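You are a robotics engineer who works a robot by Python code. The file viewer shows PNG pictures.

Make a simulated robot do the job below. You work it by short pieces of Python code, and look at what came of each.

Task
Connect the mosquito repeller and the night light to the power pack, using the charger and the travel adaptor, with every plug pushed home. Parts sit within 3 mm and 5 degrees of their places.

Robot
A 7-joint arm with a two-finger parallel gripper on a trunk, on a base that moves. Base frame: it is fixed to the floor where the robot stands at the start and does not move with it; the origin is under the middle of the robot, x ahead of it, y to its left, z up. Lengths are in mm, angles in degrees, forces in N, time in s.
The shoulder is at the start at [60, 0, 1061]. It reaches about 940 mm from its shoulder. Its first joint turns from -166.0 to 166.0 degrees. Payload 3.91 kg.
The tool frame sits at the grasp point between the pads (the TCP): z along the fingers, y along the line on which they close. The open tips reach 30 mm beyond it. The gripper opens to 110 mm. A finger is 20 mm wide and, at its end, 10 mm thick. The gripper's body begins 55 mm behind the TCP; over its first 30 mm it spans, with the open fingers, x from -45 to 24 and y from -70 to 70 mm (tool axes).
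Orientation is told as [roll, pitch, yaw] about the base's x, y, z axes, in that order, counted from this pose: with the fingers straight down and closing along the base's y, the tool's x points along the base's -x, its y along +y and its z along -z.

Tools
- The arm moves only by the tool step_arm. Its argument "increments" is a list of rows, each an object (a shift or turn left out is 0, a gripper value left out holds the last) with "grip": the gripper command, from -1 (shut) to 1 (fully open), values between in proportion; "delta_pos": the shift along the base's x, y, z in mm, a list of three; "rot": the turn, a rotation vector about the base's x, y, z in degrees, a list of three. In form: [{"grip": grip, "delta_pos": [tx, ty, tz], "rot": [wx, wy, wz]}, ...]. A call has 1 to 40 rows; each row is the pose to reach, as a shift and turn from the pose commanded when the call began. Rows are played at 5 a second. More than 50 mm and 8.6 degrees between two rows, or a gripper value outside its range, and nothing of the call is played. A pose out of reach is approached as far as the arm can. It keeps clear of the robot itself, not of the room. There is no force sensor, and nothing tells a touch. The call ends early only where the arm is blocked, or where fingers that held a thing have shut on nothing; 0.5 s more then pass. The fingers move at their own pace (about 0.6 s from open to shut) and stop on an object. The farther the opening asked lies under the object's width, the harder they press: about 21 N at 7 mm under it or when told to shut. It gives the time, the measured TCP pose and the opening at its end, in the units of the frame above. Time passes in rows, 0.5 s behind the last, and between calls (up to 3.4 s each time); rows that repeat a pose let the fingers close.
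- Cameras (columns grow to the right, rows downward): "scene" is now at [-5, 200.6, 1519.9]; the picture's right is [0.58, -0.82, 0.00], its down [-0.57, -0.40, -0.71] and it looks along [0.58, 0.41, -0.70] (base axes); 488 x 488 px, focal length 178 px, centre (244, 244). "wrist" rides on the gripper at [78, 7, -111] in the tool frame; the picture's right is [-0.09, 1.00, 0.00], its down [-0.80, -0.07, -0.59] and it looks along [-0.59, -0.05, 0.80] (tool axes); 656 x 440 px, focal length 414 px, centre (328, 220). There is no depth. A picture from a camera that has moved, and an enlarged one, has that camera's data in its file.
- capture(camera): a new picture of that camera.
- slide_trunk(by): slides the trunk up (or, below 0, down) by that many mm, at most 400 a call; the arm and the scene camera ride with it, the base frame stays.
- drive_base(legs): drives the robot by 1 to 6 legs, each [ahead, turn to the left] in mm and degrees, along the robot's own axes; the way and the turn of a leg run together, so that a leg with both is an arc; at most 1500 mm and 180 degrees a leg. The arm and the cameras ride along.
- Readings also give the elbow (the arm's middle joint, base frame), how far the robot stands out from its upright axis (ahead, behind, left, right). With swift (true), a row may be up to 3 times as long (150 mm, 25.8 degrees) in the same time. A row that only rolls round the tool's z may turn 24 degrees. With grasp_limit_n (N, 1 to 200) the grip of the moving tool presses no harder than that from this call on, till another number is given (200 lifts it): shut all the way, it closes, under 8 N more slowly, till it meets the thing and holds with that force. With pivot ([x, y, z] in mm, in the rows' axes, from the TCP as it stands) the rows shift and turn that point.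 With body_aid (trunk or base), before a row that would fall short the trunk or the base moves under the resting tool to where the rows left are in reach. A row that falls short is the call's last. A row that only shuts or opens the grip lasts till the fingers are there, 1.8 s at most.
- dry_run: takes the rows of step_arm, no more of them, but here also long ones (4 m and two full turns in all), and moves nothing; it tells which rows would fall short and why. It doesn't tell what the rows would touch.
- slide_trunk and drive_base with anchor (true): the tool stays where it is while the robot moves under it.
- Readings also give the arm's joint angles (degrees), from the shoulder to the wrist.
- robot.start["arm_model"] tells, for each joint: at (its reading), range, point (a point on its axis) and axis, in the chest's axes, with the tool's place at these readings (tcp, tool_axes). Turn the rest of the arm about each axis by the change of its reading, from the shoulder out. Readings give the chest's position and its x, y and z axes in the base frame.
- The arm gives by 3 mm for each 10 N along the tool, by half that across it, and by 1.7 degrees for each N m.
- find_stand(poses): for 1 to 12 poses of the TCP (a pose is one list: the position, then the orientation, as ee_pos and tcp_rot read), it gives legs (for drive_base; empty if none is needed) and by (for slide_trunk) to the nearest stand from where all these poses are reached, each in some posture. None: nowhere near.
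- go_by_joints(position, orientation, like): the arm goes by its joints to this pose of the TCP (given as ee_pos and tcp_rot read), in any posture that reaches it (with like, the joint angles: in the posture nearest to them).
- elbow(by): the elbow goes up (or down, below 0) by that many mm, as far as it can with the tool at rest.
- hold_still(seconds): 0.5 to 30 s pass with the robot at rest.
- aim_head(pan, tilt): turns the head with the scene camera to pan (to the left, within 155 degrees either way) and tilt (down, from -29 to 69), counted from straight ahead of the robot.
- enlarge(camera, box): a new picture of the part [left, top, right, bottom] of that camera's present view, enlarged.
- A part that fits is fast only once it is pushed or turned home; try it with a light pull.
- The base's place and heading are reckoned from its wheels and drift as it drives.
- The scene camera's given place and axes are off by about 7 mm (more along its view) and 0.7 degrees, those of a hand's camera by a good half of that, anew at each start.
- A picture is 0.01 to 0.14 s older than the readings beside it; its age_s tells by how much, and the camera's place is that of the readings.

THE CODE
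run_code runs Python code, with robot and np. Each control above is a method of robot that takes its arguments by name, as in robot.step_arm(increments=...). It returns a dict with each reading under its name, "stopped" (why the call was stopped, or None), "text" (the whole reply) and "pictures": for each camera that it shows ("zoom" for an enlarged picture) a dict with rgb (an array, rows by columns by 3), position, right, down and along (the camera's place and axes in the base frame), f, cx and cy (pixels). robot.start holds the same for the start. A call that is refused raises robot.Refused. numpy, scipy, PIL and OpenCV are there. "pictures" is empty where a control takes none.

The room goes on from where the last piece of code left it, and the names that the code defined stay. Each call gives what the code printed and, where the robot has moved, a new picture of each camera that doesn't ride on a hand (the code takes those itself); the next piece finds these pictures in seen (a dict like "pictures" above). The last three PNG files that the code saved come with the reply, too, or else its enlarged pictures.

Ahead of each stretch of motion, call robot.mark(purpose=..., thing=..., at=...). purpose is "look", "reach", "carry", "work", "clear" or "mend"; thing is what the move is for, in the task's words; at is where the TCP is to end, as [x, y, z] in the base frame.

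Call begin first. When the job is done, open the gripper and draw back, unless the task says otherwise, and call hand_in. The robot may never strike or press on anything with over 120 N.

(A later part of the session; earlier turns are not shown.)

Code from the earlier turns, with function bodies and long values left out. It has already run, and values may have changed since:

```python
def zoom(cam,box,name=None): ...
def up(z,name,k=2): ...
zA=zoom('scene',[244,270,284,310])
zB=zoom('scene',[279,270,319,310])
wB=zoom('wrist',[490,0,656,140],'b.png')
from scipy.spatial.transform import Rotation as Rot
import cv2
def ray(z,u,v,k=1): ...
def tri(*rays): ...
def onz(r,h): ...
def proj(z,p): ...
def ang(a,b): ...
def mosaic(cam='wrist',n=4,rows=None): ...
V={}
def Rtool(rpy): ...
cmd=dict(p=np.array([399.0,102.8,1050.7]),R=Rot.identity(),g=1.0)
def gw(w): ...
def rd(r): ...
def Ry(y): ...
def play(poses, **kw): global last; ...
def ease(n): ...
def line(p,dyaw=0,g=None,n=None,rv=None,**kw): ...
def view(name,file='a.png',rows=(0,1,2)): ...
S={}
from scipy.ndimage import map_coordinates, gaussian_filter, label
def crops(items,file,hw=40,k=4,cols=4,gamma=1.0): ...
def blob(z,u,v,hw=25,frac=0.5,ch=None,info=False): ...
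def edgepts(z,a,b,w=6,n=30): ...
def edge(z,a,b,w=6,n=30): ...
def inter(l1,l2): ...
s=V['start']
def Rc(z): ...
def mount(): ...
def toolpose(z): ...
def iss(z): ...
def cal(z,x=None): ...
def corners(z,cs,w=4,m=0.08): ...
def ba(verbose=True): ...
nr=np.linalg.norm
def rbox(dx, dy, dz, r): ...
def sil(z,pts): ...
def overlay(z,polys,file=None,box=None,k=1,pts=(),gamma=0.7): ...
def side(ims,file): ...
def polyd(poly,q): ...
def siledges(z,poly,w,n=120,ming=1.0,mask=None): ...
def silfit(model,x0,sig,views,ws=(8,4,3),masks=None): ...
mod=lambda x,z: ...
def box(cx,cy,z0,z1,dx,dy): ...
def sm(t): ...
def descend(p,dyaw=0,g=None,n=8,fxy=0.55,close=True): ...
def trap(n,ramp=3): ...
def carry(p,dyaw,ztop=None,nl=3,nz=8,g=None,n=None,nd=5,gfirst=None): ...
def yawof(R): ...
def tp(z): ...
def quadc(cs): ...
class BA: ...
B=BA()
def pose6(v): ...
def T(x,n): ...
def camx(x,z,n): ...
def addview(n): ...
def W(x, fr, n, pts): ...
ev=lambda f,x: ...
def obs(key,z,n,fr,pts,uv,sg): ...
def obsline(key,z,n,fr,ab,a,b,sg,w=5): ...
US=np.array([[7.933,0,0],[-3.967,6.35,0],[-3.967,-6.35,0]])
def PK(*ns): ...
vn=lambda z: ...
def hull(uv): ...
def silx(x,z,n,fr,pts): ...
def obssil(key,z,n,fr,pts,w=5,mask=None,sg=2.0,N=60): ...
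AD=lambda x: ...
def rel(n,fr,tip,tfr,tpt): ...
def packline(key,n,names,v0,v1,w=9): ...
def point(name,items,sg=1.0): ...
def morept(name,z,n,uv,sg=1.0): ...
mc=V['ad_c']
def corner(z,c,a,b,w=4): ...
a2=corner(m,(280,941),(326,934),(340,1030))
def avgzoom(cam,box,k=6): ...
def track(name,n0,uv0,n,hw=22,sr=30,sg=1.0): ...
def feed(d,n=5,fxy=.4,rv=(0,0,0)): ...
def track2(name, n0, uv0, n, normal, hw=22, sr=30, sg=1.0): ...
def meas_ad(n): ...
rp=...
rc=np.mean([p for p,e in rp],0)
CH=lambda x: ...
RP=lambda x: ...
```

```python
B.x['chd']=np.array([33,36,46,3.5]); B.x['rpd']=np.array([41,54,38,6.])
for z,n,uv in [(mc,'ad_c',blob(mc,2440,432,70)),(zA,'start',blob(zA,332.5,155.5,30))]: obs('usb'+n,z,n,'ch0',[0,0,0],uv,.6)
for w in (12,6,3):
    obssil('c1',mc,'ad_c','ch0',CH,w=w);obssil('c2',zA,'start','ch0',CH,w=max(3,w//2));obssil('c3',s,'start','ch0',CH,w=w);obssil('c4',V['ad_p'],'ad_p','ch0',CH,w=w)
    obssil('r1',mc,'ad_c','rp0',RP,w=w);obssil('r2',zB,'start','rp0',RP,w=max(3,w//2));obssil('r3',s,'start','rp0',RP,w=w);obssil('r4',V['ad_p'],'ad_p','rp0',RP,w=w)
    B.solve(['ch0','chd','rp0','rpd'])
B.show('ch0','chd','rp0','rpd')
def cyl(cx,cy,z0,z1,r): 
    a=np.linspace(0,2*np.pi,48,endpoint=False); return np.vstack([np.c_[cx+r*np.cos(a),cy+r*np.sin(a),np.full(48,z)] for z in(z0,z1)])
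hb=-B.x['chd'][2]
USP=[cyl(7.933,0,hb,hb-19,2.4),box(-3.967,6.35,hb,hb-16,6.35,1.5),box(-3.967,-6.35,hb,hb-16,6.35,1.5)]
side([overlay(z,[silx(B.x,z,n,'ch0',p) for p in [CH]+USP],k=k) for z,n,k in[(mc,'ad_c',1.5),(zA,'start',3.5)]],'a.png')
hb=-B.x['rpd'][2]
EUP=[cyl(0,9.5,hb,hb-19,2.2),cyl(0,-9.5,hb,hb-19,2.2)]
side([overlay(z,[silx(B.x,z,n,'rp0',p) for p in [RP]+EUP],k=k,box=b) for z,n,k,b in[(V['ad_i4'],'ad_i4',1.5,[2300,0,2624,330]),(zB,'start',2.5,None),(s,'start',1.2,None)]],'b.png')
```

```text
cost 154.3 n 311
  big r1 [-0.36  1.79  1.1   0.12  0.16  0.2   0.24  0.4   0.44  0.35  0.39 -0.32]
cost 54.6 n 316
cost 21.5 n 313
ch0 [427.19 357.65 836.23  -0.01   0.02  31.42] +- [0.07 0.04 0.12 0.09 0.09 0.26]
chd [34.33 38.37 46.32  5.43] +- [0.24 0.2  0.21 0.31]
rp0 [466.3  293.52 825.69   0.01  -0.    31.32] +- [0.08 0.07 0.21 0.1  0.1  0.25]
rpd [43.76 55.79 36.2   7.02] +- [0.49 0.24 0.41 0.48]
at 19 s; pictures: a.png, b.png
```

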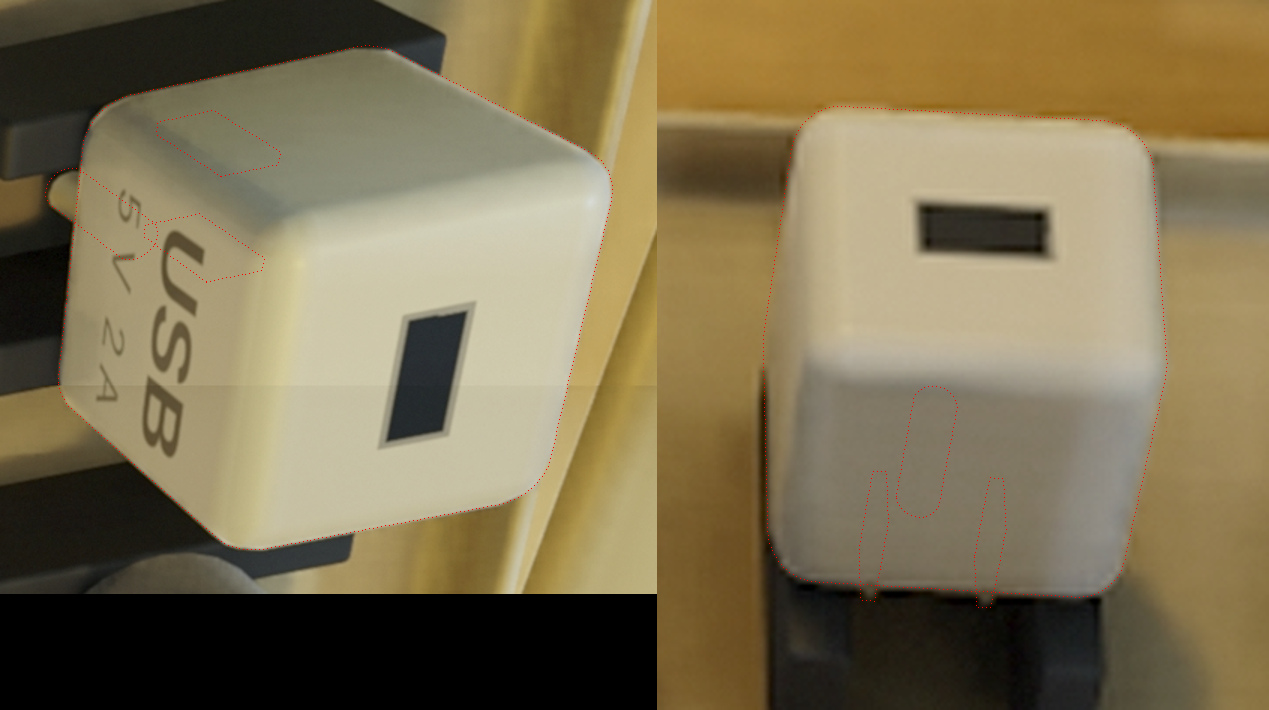

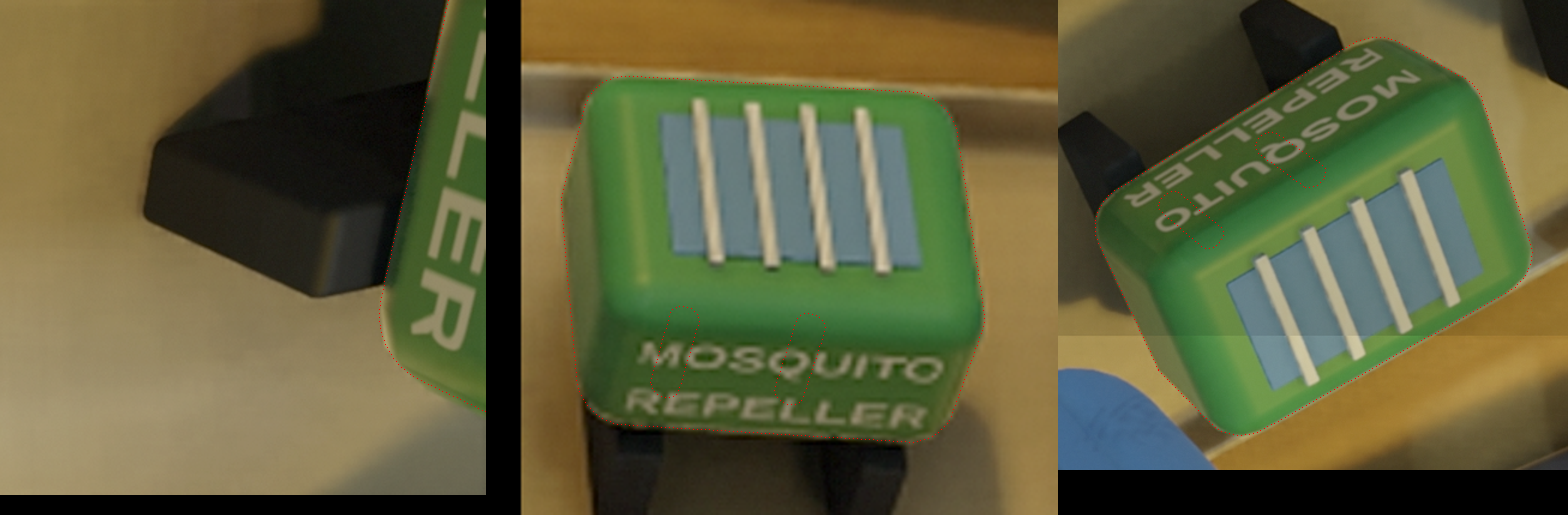

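```python
def release(zrest,w,ztop,n=5):
    p=cmd['p'].copy();p[2]=zrest
    ps=[(p,[0,0,0],-1),(p,[0,0,0],gw(w))]+[(p+[0,0,(ztop-zrest)*s_],[0,0,0],gw(w)) for s_ in ease(n)]
    return play(ps)
def rvto(yaw): return (Ry(yaw)*cmd['R'].inv()).as_rotvec(degrees=True)
def reach(p,yaw,w,nxy=9,nz=8,lap=4,close=True):
    p=np.array(p,float);p0=cmd['p'];rv=rvto(yaw);N=nxy+nz-lap;ps=[]
    for i in range(1,N+1):
        a=sm(i/nxy);b=sm((i-(N-nz))/nz)
        ps.append((p0+(p-p0)*[a,a,b],rv*a,cmd['g']+(gw(w)-cmd['g'])*a))
    if close: ps+=[(p,rv,gw(w)),(p,rv,-1)]
    return ps
p,R=pose6(B.x['Tad_i4']); Ra=R@pose6(B.x['h_ad'])[1]
ad1=np.r_[W(B.x,'h_ad','ad_i4',[0,0,0]),Rot.from_matrix(Ra).as_euler('xyz',degrees=True)]; print(ad1)
robot.mark(purpose='clear',thing='travel adaptor',at=[598,389,935])
release(885,74,935)
robot.mark(purpose='reach',thing='mosquito repeller',at=[466.3,293.5,825])
play(reach([466.5,293.6,825.5],121.35,68))
m=view('rp_g'); tp(m); addview('rp_g')
S['rp_g']=zoom('scene',[240,230,330,320]); up(S['rp_g'],'b.png')
```

```text
[ 596.96  389.98  889.85    0.08   -0.07 -155.47]
t 20.7 stopped None cmd [598.08 388.79 935.  ] [ -0.33  -0.24 114.27] 
    {'ee_pos': [598.7, 388.1, 935.9], 'tcp_rot': [-0.2, 0.0, 114.6], 'width': 74.5, 'joint angles': [-20.6, 57.8, 32.5, 60.6, -29.2, 68.6, -63.7], 'chest position': [-0.6, 0.2, 1060.4]}
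t 24.5 stopped None cmd [466.5 293.6 825.5] [  0.     0.   121.35] 
    {'ee_pos': [467.7, 295.1, 827.0], 'tcp_rot': [-0.1, 0.0, 121.4], 'width': 43.5, 'joint angles': [-13.8, 47.5, 29.4, 105.5, -37.1, 36.9, -55.6], 'chest position': [-0.6, 0.2, 1060.5]}
tool by camera [465.85 297.12 826.72] [  0.15   0.   121.5 ]
at 25 s; pictures: scene, a.png, b.png
```

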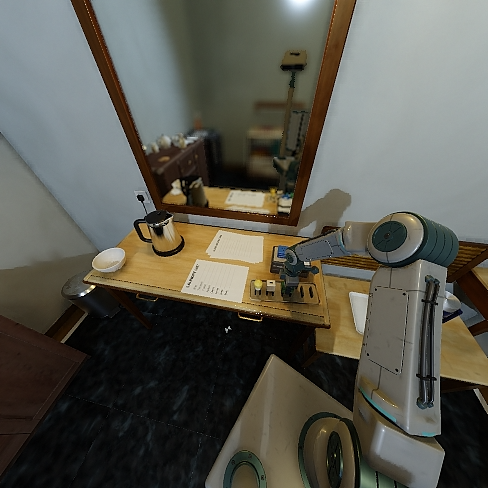

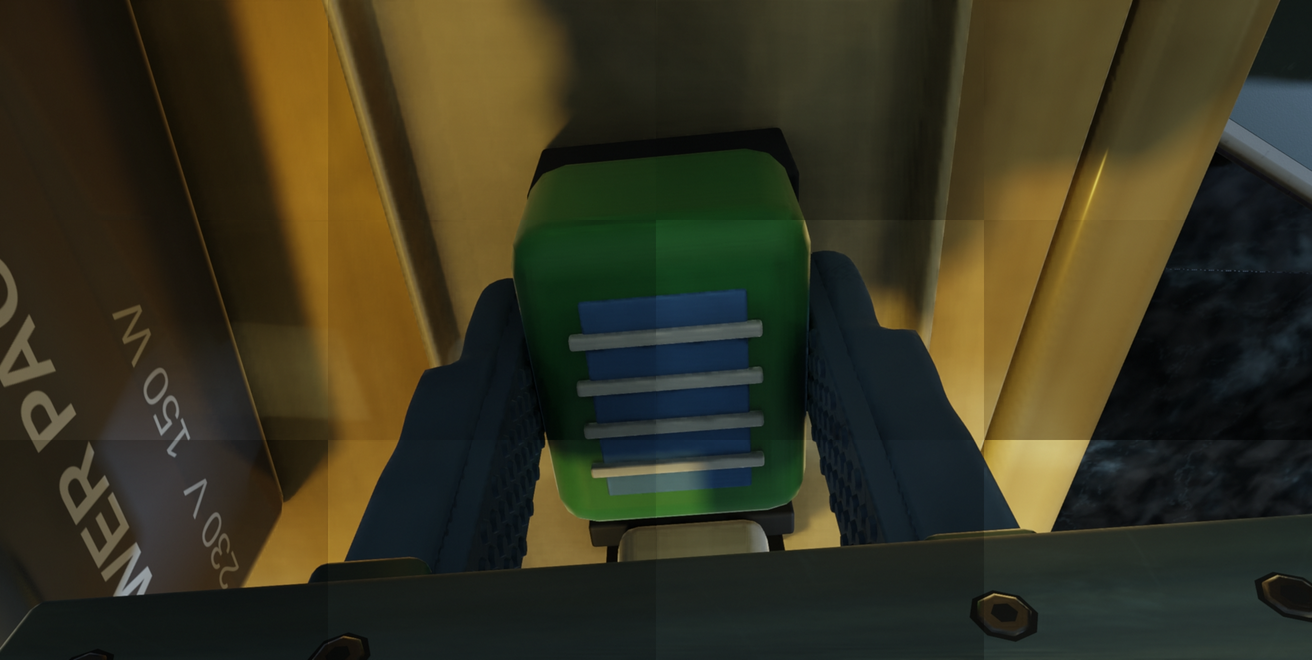

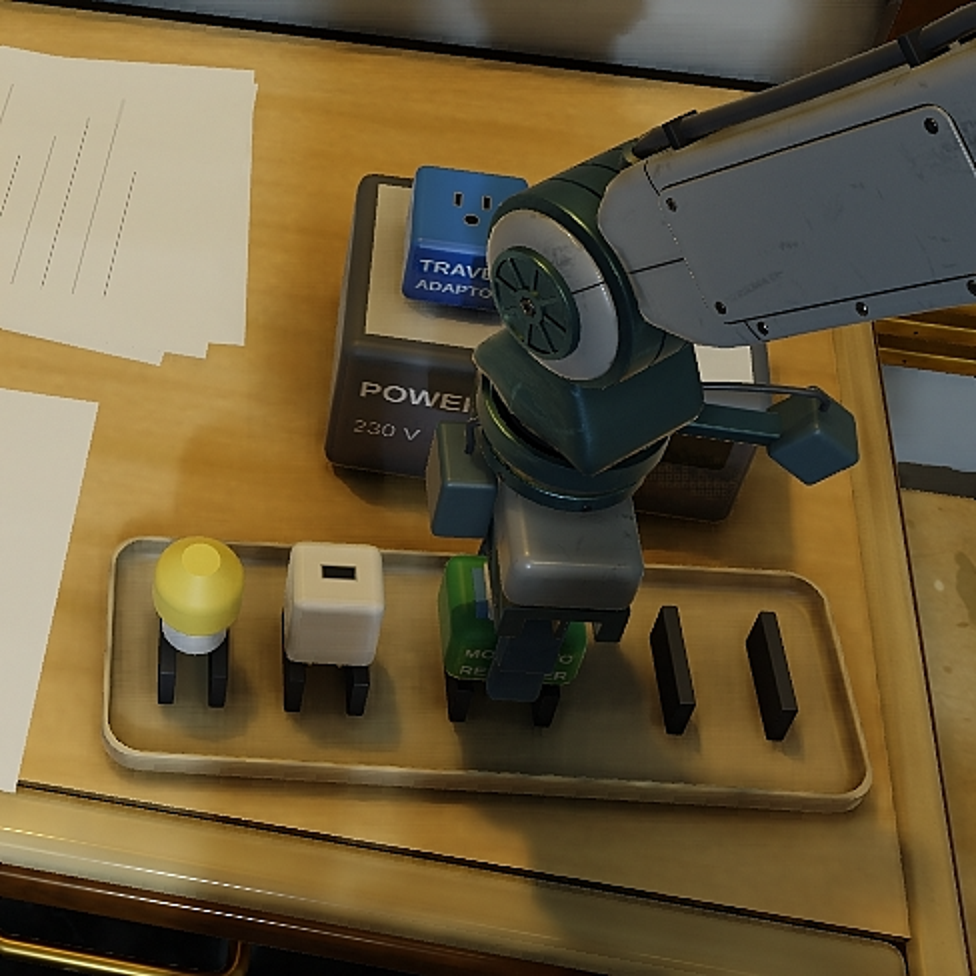

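```python
eu=W(B.x,'pack','',PK('eu')(B.x))[0];print(eu)
robot.mark(purpose='carry',thing='mosquito repeller',at=[float(eu[0]),float(eu[1]),887])
ps=carry([eu[0]-.5,eu[1]+1.2,960],114.3-121.35,nl=3,nz=8,n=9)
print([q[0].round() for q in ps])
play(ps)
m=view('rp_c'); tp(m); addview('rp_c')
S['rp_c']=zoom('scene',[255,205,335,285]); up(S['rp_c'],'b.png')
```

```text
[634.1  307.82 849.78]
[array([466., 294., 831.]), array([466., 294., 845.]), array([466., 294., 867.]), array([473., 294., 893.]), array([487., 296., 918.]), array([508., 297., 940.]), array([536., 300., 955.]), array([564., 303., 960.]), array([592., 305., 960.]), array([613., 307., 960.]), array([627., 308., 960.]), array([634., 309., 960.])]
t 27.5 stopped None cmd [633.6  309.02 960.  ] [  0.    0.  114.3] 
    {'ee_pos': [634.4, 309.4, 959.0], 'tcp_rot': [0.2, 0.3, 114.5], 'width': 43.5, 'joint angles': [-12.2, 54.5, 33.1, 63.3, -28.5, 69.8, -70.9], 'chest position': [-0.4, 0.2, 1060.5]}
tool by camera [636.21 310.97 959.52] [  0.13   0.22 114.56]
at 28 s; pictures: scene, a.png, b.png
```

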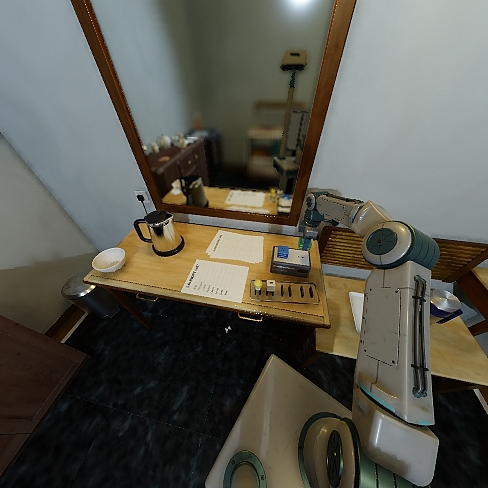

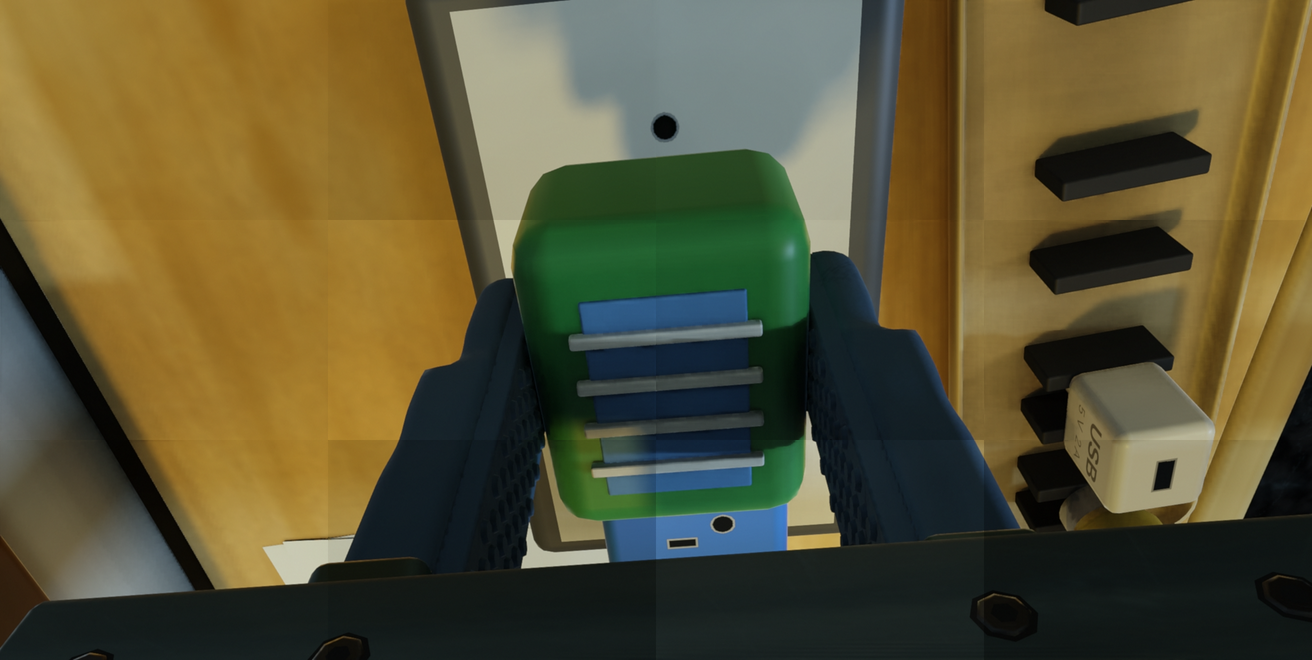

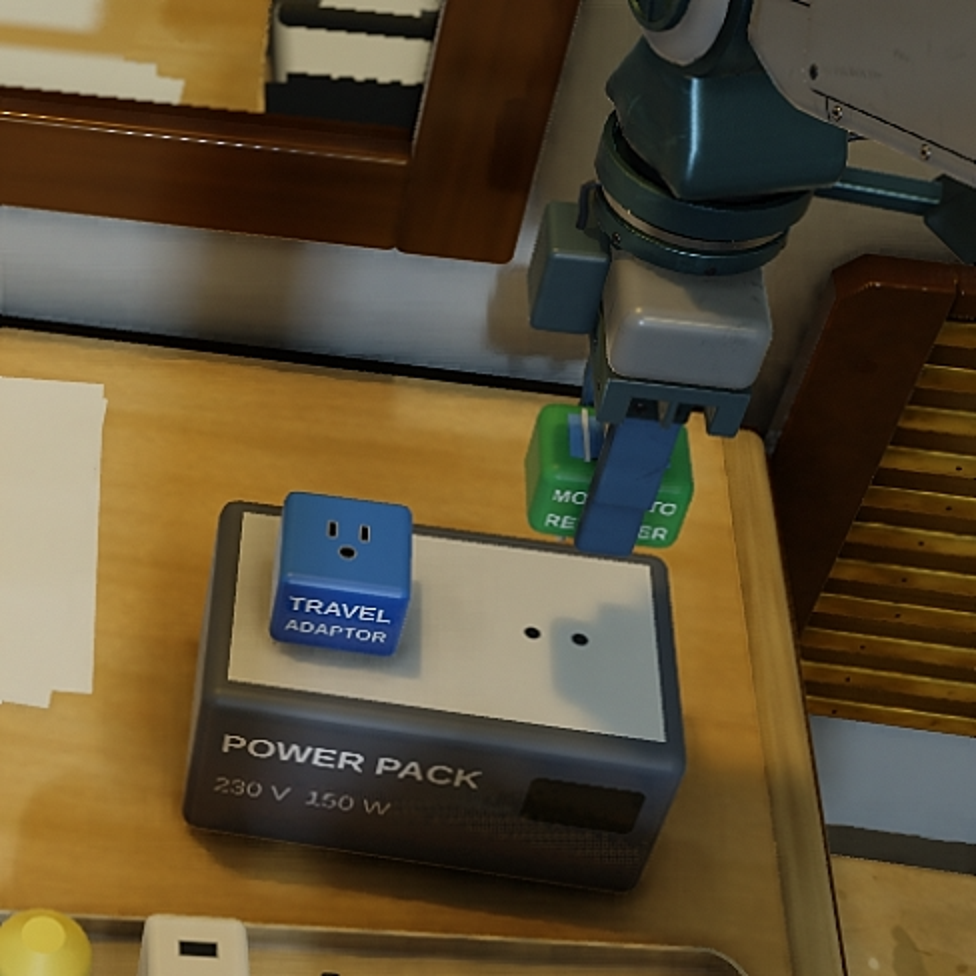

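```python
n='rp_c';m=V[n]
B.solve(['Trp_g','Trp_c'])
obs('rc_e2',m,n,'pack',PK('e2'),blob(m,1330,255,50,.4),.6)
cBR=corner(m,(899,23),(1050,11),(960,290));print(cBR);obs('rc_BR',m,n,'pack',PK('BR'),cBR,.8)
cp=corner(m,(525,1095),(562,1090),(562,1155));morept('paper',m,n,cp)
obs('usb'+n,m,n,'ch0',[0,0,0],blob(m,2328,950,50),.7)
B.add('ad1',ad1,[.5,.5,.5,.1,.1,.5])
obs('ad1'+n,m,n,'ad1',US[:2],[blob(m,1446,1048,40),blob(m,1365,1087,40)],.6)
B.solve(['Trp_c','ad1'])
packline(n+'B',n,('BL','BR'),40,530,w=6);packline(n+'F',n,('FL','FR'),20,480,w=6)
def sceneref(n,ks=('e1','e2'),ad=True,cs=('FL','FR')):
    z=S[n];B.add('sn'+n,np.zeros(6),[.3,.3,.3,.015,.015,.015]);c=camx(B.x,z,n)
    for k in ks:
        uv=proj(c,W(B.x,'pack',n,PK(k)(B.x)))[0]; b=blob(z,*uv,9); print(n,k,b-uv); obs(f'S{n}{k}',z,n,'pack',PK(k),b,.25)
    if ad:
        uv=proj(c,W(B.x,'ad1',n,US[0])); b=blob(z,*uv,8); print(n,'ad1',b-uv); obs(f'S{n}ad1',z,n,'ad1',US[0],b,.25)
    u=dict(zip(['FL','FR','BL','BR'],proj(c,W(B.x,'pack',n,PK('FL','FR','BL','BR')(B.x)))))
    for k,a,b in (('FL','FR','BL'),('FR','FL','BR')):
        if k in cs: q=corner(z,u[k],u[k]+.25*(u[a]-u[k]),u[k]+.4*(u[b]-u[k]),2); print(n,k,q-u[k]); obs(f'S{n}{k}',z,n,'pack',PK(k),q,.3)
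sceneref(n)
B.add('h_rp',[-2,0,-1,0,0,-90],[10,10,10,.5,.5,3])
def tie(h_,g_,o_): B.f['tie'+h_]=lambda x:np.array([(W(x,h_,g_,[0,0,0])[2]-x[o_][2])/.25,((W(x,h_,g_,[0,0,0])-x[o_][:3])@[-.52,.854,0])/.3,(x[h_][1]-x['h_ad'][1])/.15])
tie('h_rp','rp_g','rp0');B.solve(['h_rp'])
mk=lambda u,v:v<490 or v>900
for w in (16,8,4):
    e1=obssil('r5',m,n,'h_rp',RP,w=w,mask=mk,N=90); B.solve(['h_rp'])
e2=obssil('r6',S[n],n,'h_rp',RP,w=3,mask=lambda u,v:(u<280) or (u>322 and v>228),sg=.7,N=90)
B.solve();B.show('M','pack','h_rp','rpd','Trp_c','Trp_g','ad1','pd')
hb=-B.x['rpd'][2]
r0=rel(n,'h_rp',[0,0,hb-19],'pack',PK('eu'))
z=avgzoom('scene',[294,232,318,256])
side([overlay(m,[silx(B.x,m,n,'h_rp',RP)],pts=e1),overlay(z,[silx(B.x,z,n,'h_rp',p) for p in [RP]+EUP],k=2.5)],'a.png')
```

```text
cost 5.8 n 24
[898.82  23.92]
cost 228.4 n 24
  big ad1rp_c [   4.29    5.09   -6.13 -103.21]
rp_cB [[ 0.15 -0.03]
 [-0.04  0.01]]
rp_cF [[-0.26 -0.01]
 [-0.06 -0.  ]]
rp_c e1 [ 0.04 -0.11]
rp_c e2 [-0.08 -0.11]
rp_c ad1 [ 0.91 -0.31]
rp_c FL [-0.1   0.06]
rp_c FR [-0.12  0.09]
cost 0.0 n 3
cost 34.2 n 42
cost 20.8 n 61
  big tieh_rp [0.39 2.71 0.77]
cost 19.4 n 60
  big tieh_rp [0.25 2.69 0.76]
cost 327.2 n 984
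  big ad1rp_c [   4.53    5.07   -6.43 -103.1 ]
M [  72.7     3.31 -105.33   -0.34    0.28    0.34] +- [0.3  0.31 0.55 0.07 0.1  0.07]
pack [615.6  348.81 849.37   0.02  -0.    24.33] +- [0.23 0.26 0.52 0.04 0.05 0.09]
h_rp [ -0.83  -0.13  -1.18   0.24   0.08 -89.97] +- [0.28 0.13 0.54 0.37 0.24 0.16]
rpd [44.13 55.72 36.11  7.24] +- [0.17 0.16 0.26 0.22]
Trp_c [634.99 309.72 959.04   0.12   0.25 114.56] +- [0.28 0.27 0.29 0.06 0.06 0.05]
Trp_g [466.99 295.27 826.61   0.06   0.05 121.45] +- [0.62 0.46 0.39 0.07 0.07 0.07]
ad1 [ 596.71  390.02  890.      0.1    -0.03 -155.  ] +- [0.29 0.29 0.45 0.1  0.1  0.57]
pd [ 48.07  85.14  44.99 -45.06   0.09   0.04] +- [0.09 0.15 0.14 0.13 0.08 0.08]
tip minus socket [ 1.08  1.14 53.41 -0.12  0.18  0.25] +- [0.21 0.24 0.32 0.36 0.27 0.14]
at 28 s; pictures: a.png
```

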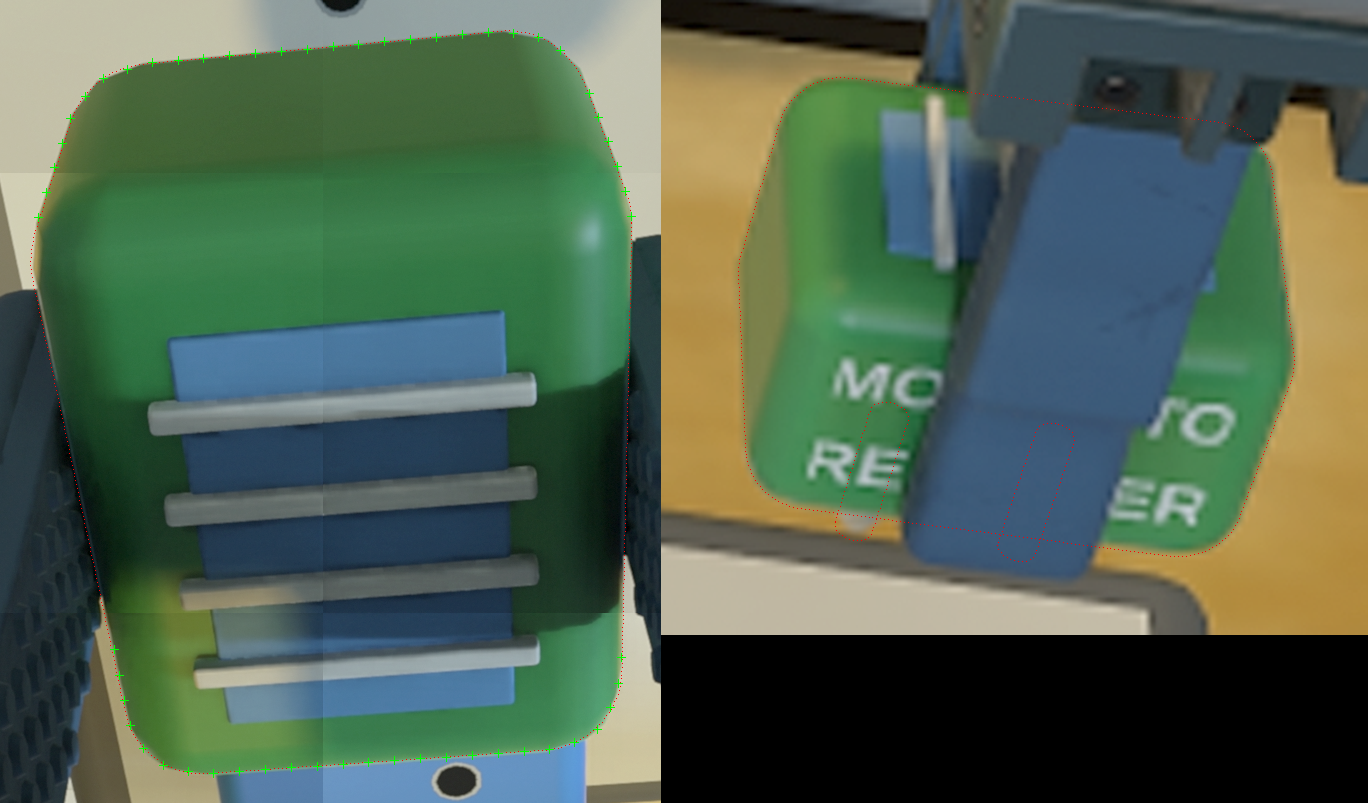

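```python
obs('ad1'+n,m,n,'ad1',US[[0,2]],[blob(m,1446,1048,40),blob(m,1365,1087,40)],.6)
B.solve();B.show('M','pack','h_rp','rpd','Trp_c','ad1')
r0=rel(n,'h_rp',[0,0,hb-19],'pack',PK('eu'))
assert np.abs(r0[:2]).max()<2.5
line(cmd['p']+[-r0[0]+.2,-r0[1]+.2,-r0[2]+2.8],rv=[.05,-.05,-.2],n=7)
n='rp_p'
m=view(n); tp(m); addview(n)
S[n]=zoom('scene',[255,215,335,295]); up(S[n],'b.png')
B.solve(['T'+n])
```

```text
cost 101.7 n 984
M [  72.69    3.37 -105.56   -0.33    0.26    0.32] +- [0.3  0.3  0.52 0.07 0.1  0.07]
pack [615.49 348.8  849.72   0.02  -0.    24.34] +- [0.22 0.26 0.49 0.04 0.05 0.09]
h_rp [ -0.89  -0.09  -0.87   0.24   0.07 -89.96] +- [0.28 0.13 0.51 0.37 0.24 0.16]
rpd [44.1  55.68 36.09  7.23] +- [0.17 0.16 0.26 0.22]
Trp_c [634.82 309.79 959.07   0.12   0.26 114.56] +- [0.28 0.27 0.28 0.06 0.06 0.05]
ad1 [ 597.01  389.9   889.89    0.09   -0.07 -155.5 ] +- [0.24 0.27 0.44 0.1  0.1  0.39]
tip minus socket [ 1.05  1.12 53.38 -0.11  0.16  0.25] +- [0.21 0.24 0.31 0.36 0.27 0.14]
t 29.3 stopped None cmd [632.75 308.09 909.42] [ -0.07  -0.03 114.1 ] 
    {'ee_pos': [632.2, 308.9, 909.5], 'tcp_rot': [-0.2, 0.1, 114.0], 'width': 43.5, 'joint angles': [-12.3, 57.2, 31.6, 66.5, -29.6, 63.7, -69.2], 'chest position': [-0.5, 0.1, 1060.5]}
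tool by camera [633.63 310.53 908.62] [ -0.16   0.18 113.99]
cost 1.4 n 12
at 29 s; pictures: scene, a.png, b.png
```

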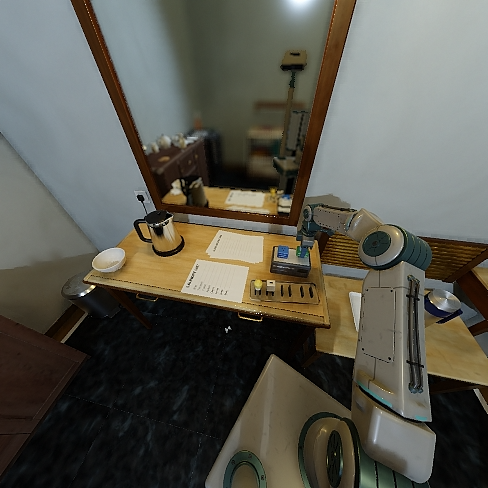

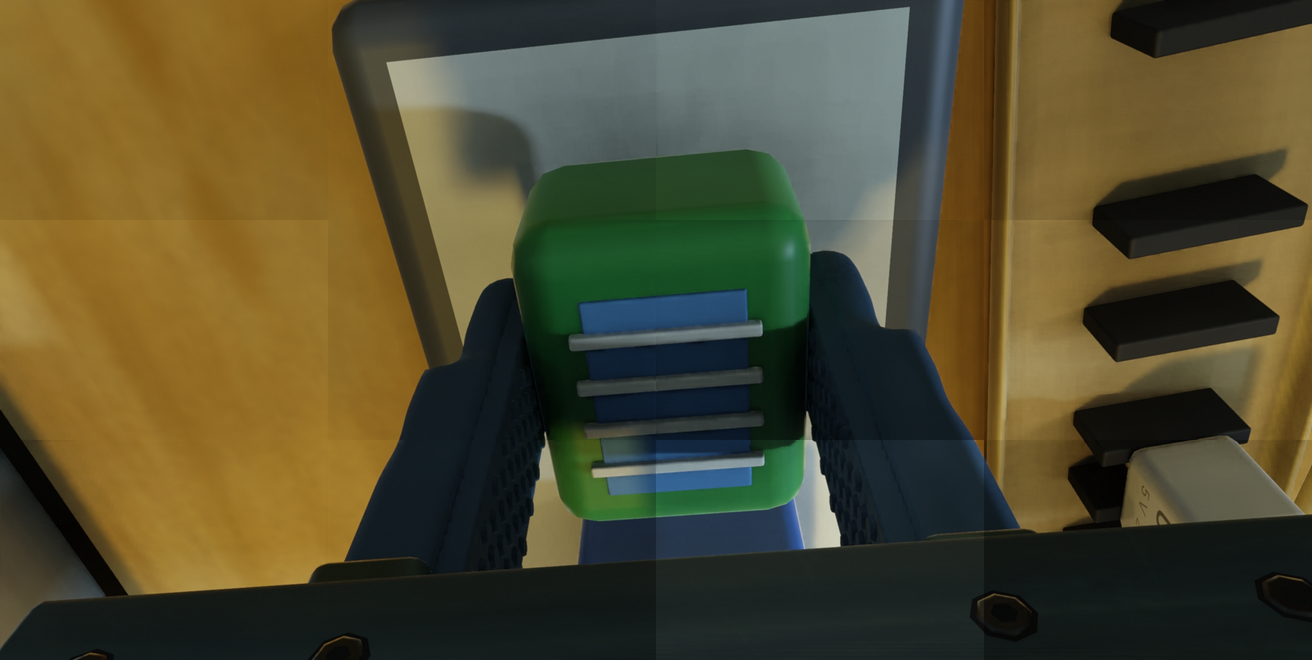

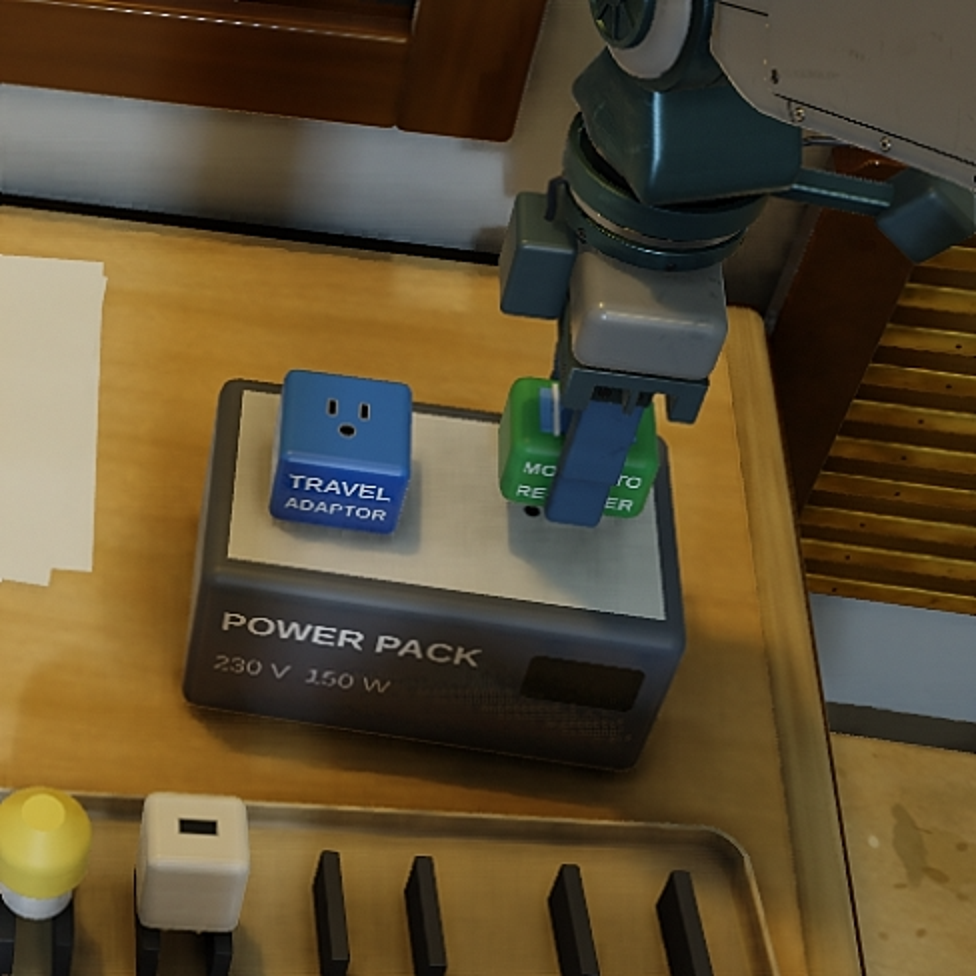

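```python
def packR(n):
    z=V[n]
    for w in (24,5):
        u=proj(camx(B.x,z,n),W(B.x,'pack',n,PK('BR','FR')(B.x)))
        obsline(n+'R',z,n,'pack',PK('BR','FR'),u[0]+.05*(u[1]-u[0]),u[0]+.85*(u[1]-u[0]),.7,w=w)
        packline(n+'B',n,('BL','BR'),u[0,1]+40,560,w=w);packline(n+'F',n,('FL','FR'),u[1,1]+40,560,w=w)
        B.solve(['T'+n])
packR(n); sceneref(n,ks=('e1',))
e2=obssil('r7',S[n],n,'h_rp',RP,w=3,mask=lambda u,v:(u<264) or (u>306 and v>222),sg=.7,N=90)
B.solve();B.show('T'+n,'h_rp')
r0=rel(n,'h_rp',[0,0,hb-19],'pack',PK('eu'))
def shift(z0,z,c,hw=60,sr=25):
    g=lambda z,r:cv2.cvtColor(z['rgb'][c[1]-r:c[1]+r,c[0]-r:c[0]+r],cv2.COLOR_RGB2GRAY).astype(np.float32)
    hp=lambda a:gaussian_filter(np.log(a+10),1)-gaussian_filter(np.log(a+10),4)
    R=cv2.matchTemplate(hp(g(z,hw+sr)),hp(g(z0,hw)),cv2.TM_CCOEFF_NORMED); j,i=np.unravel_index(R[1:-1,1:-1].argmax(),(2*sr-1,2*sr-1));i+=1;j+=1
    pk=lambda a,b,c:.5*(a-c)/(a-2*b+c)
    return np.array([i-sr+pk(*R[j,i-1:i+2]),j-sr+pk(*R[j-1:j+2,i]),R[j,i]])
print('slip',shift(V['rp_c'],m,(1480,620)),shift(V['rp_c'],m,(1190,650)))
z=avgzoom('scene',[291,238,315,262])
side([overlay(z,[silx(B.x,z,n,'h_rp',p) for p in [RP]+EUP],k=2,box=[60,100,420,460]),overlay(z,[np.zeros((2,2))],k=2,box=[60,100,420,460],gamma=1)],'a.png')
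```

```text
rp_pB [[ 0.11 -0.03]
 [-0.17  0.04]]
rp_pF [[-1.57 -0.12]
 [-1.74 -0.13]]
cost 1.9 n 18
rp_pB [[ 0.07 -0.02]
 [ 0.01 -0.  ]]
rp_pF [[ 0.03  0.  ]
 [-0.15 -0.01]]
cost 1.9 n 18
rp_p e1 [-0.01  0.03]
rp_p ad1 [-0.05 -0.06]
rp_p FL [-0.11  0.06]
rp_p FR [-0.08  0.1 ]
cost 111.3 n 1054
Trp_p [632.67 309.07 909.41  -0.2    0.19 114.  ] +- [0.24 0.25 0.25 0.06 0.06 0.05]
h_rp [ -0.92  -0.1   -0.86   0.3    0.1  -89.93] +- [0.27 0.13 0.49 0.33 0.24 0.16]
tip minus socket [-0.85  0.59  3.76  0.13 -0.06 -0.27] +- [0.19 0.22 0.23 0.32 0.27 0.14]
slip [0.03 0.26 0.94] [0.02 0.02 0.98]
at 29 s; pictures: a.png
```

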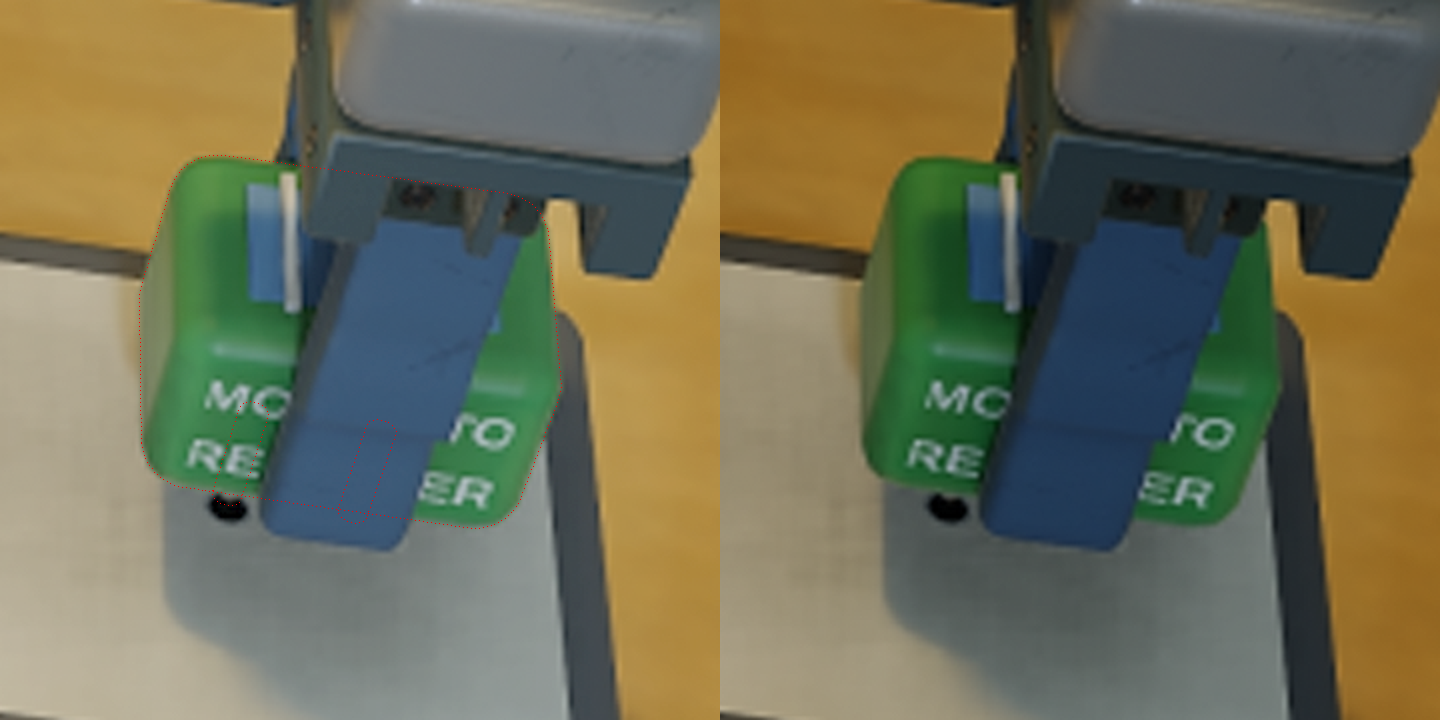

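```python
robot.mark(purpose='work',thing='mosquito repeller',at=[633.5,308.5,886.6])
feed([0.8,-0.6,-8],rv=[0,0,.15])
def meas_rp(n):
    m=view(n); tp(m); addview(n); B.solve(['T'+n]); packR(n); B.show('T'+n)
    print('slip',shift(V['rp_c'],m,(1480,620)),shift(V['rp_c'],m,(1190,650)))
    up(zoom('scene',[270,236,318,284]),'b.png')
    return rel(n,'h_rp',[0,0,hb],'pack',PK('eu'))
r0=meas_rp('rp_i1')
```

```text
t 30.5 stopped None cmd [633.55 307.49 901.42] [ -0.07  -0.03 114.25] 
    {'ee_pos': [633.6, 309.0, 901.4], 'tcp_rot': [-0.4, 0.2, 114.1], 'width': 43.5, 'joint angles': [-12.3, 57.8, 31.3, 66.9, -29.9, 62.6, -69.2], 'chest position': [-0.5, 0.2, 1060.5]}
tool by camera [634.62 309.37 900.89] [ -0.4    0.15 114.01]
cost 0.7 n 12
rp_i1B [[-7.27  2.02]
 [-6.61  1.84]]
rp_i1F [[-6.4  -0.57]
 [-5.82 -0.52]]
cost 1.7 n 18
rp_i1B [[-0.01  0.  ]
 [-0.09  0.03]]
rp_i1F [[ 0.12  0.01]
 [-0.13 -0.01]]
cost 1.7 n 18
Trp_i1 [633.24 308.45 900.99  -0.44   0.18 114.03] +- [0.07 0.06 0.11 0.05 0.05 0.04]
slip [-0.02  0.21  0.94] [-0.01  0.04  0.98]
tip minus socket [-0.15 -0.02 14.33  0.24 -0.27 -0.24] +- [0.04 0.05 0.11 0.05 0.05 0.04]
at 31 s; pictures: scene, a.png, b.png
```

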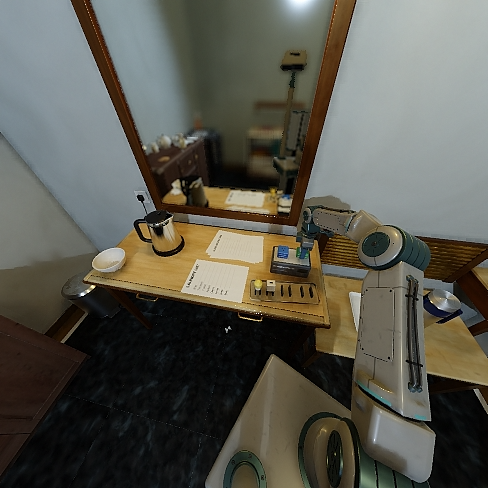

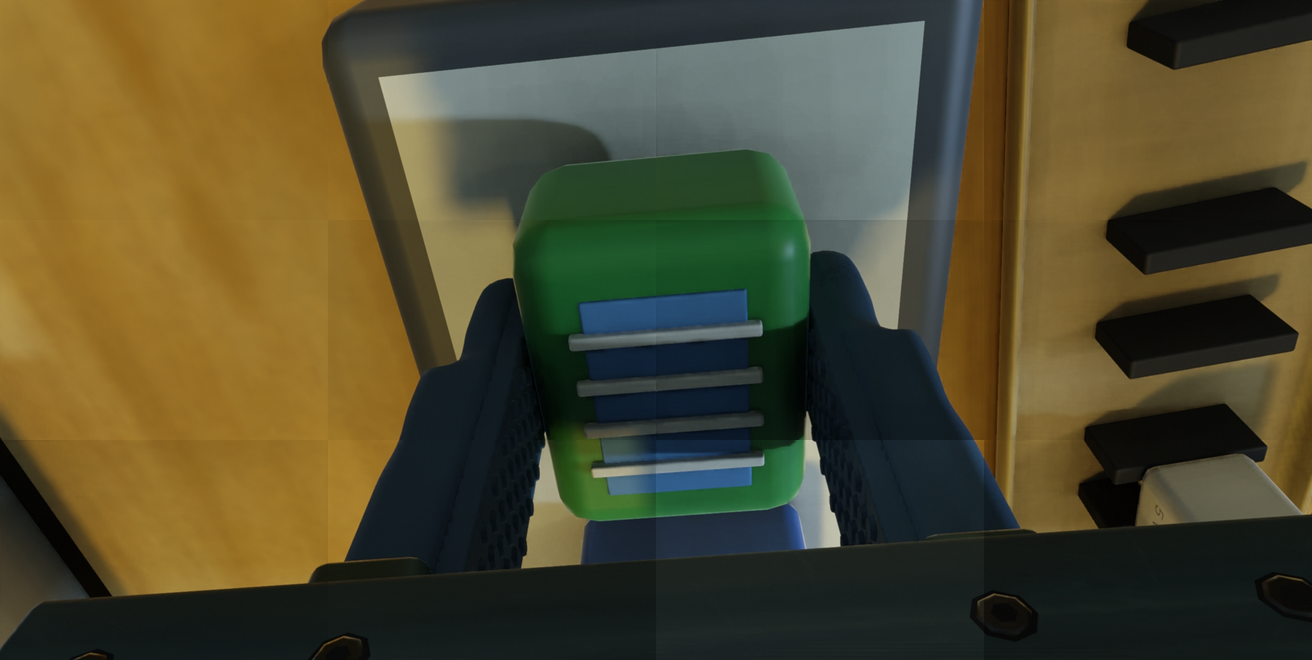

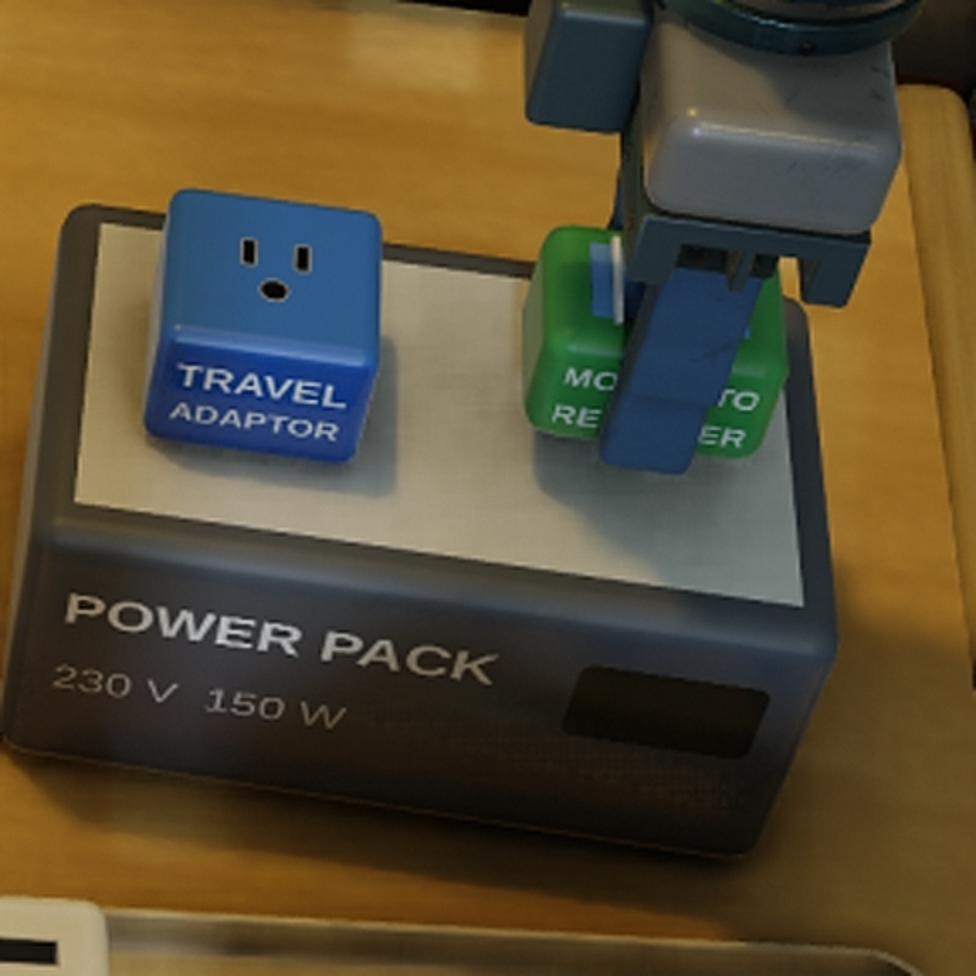

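```python
line(cmd['p']+[0,0,-14.3-9.5],n=8)
r0=meas_rp('rp_i2')
```

```text
t 32.3 stopped None cmd [633.55 307.49 877.62] [ -0.07  -0.03 114.25] 
    {'ee_pos': [632.2, 309.1, 886.7], 'tcp_rot': [-0.5, 0.0, 114.0], 'width': 43.5, 'joint angles': [-12.5, 59.2, 30.9, 66.8, -30.3, 61.3, -69.2], 'chest position': [-0.9, -1.4, 1060.6]}
tool by camera [633.75 309.11 886.41] [ -0.46  -0.   114.2 ]
cost 1.6 n 12
rp_i2B [[ 4.06 -1.2 ]
 [ 3.07 -0.91]]
rp_i2F [[6.78 0.75]
 [5.17 0.57]]
cost 3.0 n 18
rp_i2B [[ 0.1  -0.03]
 [-0.14  0.04]]
rp_i2F [[ 0.15  0.02]
 [-0.09 -0.01]]
cost 3.0 n 18
Trp_i2 [633.25 308.51 886.37  -0.53   0.02 114.2 ] +- [0.06 0.05 0.09 0.05 0.05 0.04]
slip [-0.61  0.57  0.9 ] [-0.29  0.18  0.97]
tip minus socket [-0.13  0.16 -0.29  0.42 -0.28 -0.07] +- [0.04 0.04 0.09 0.05 0.05 0.04]
at 32 s; pictures: scene, a.png, b.png
```

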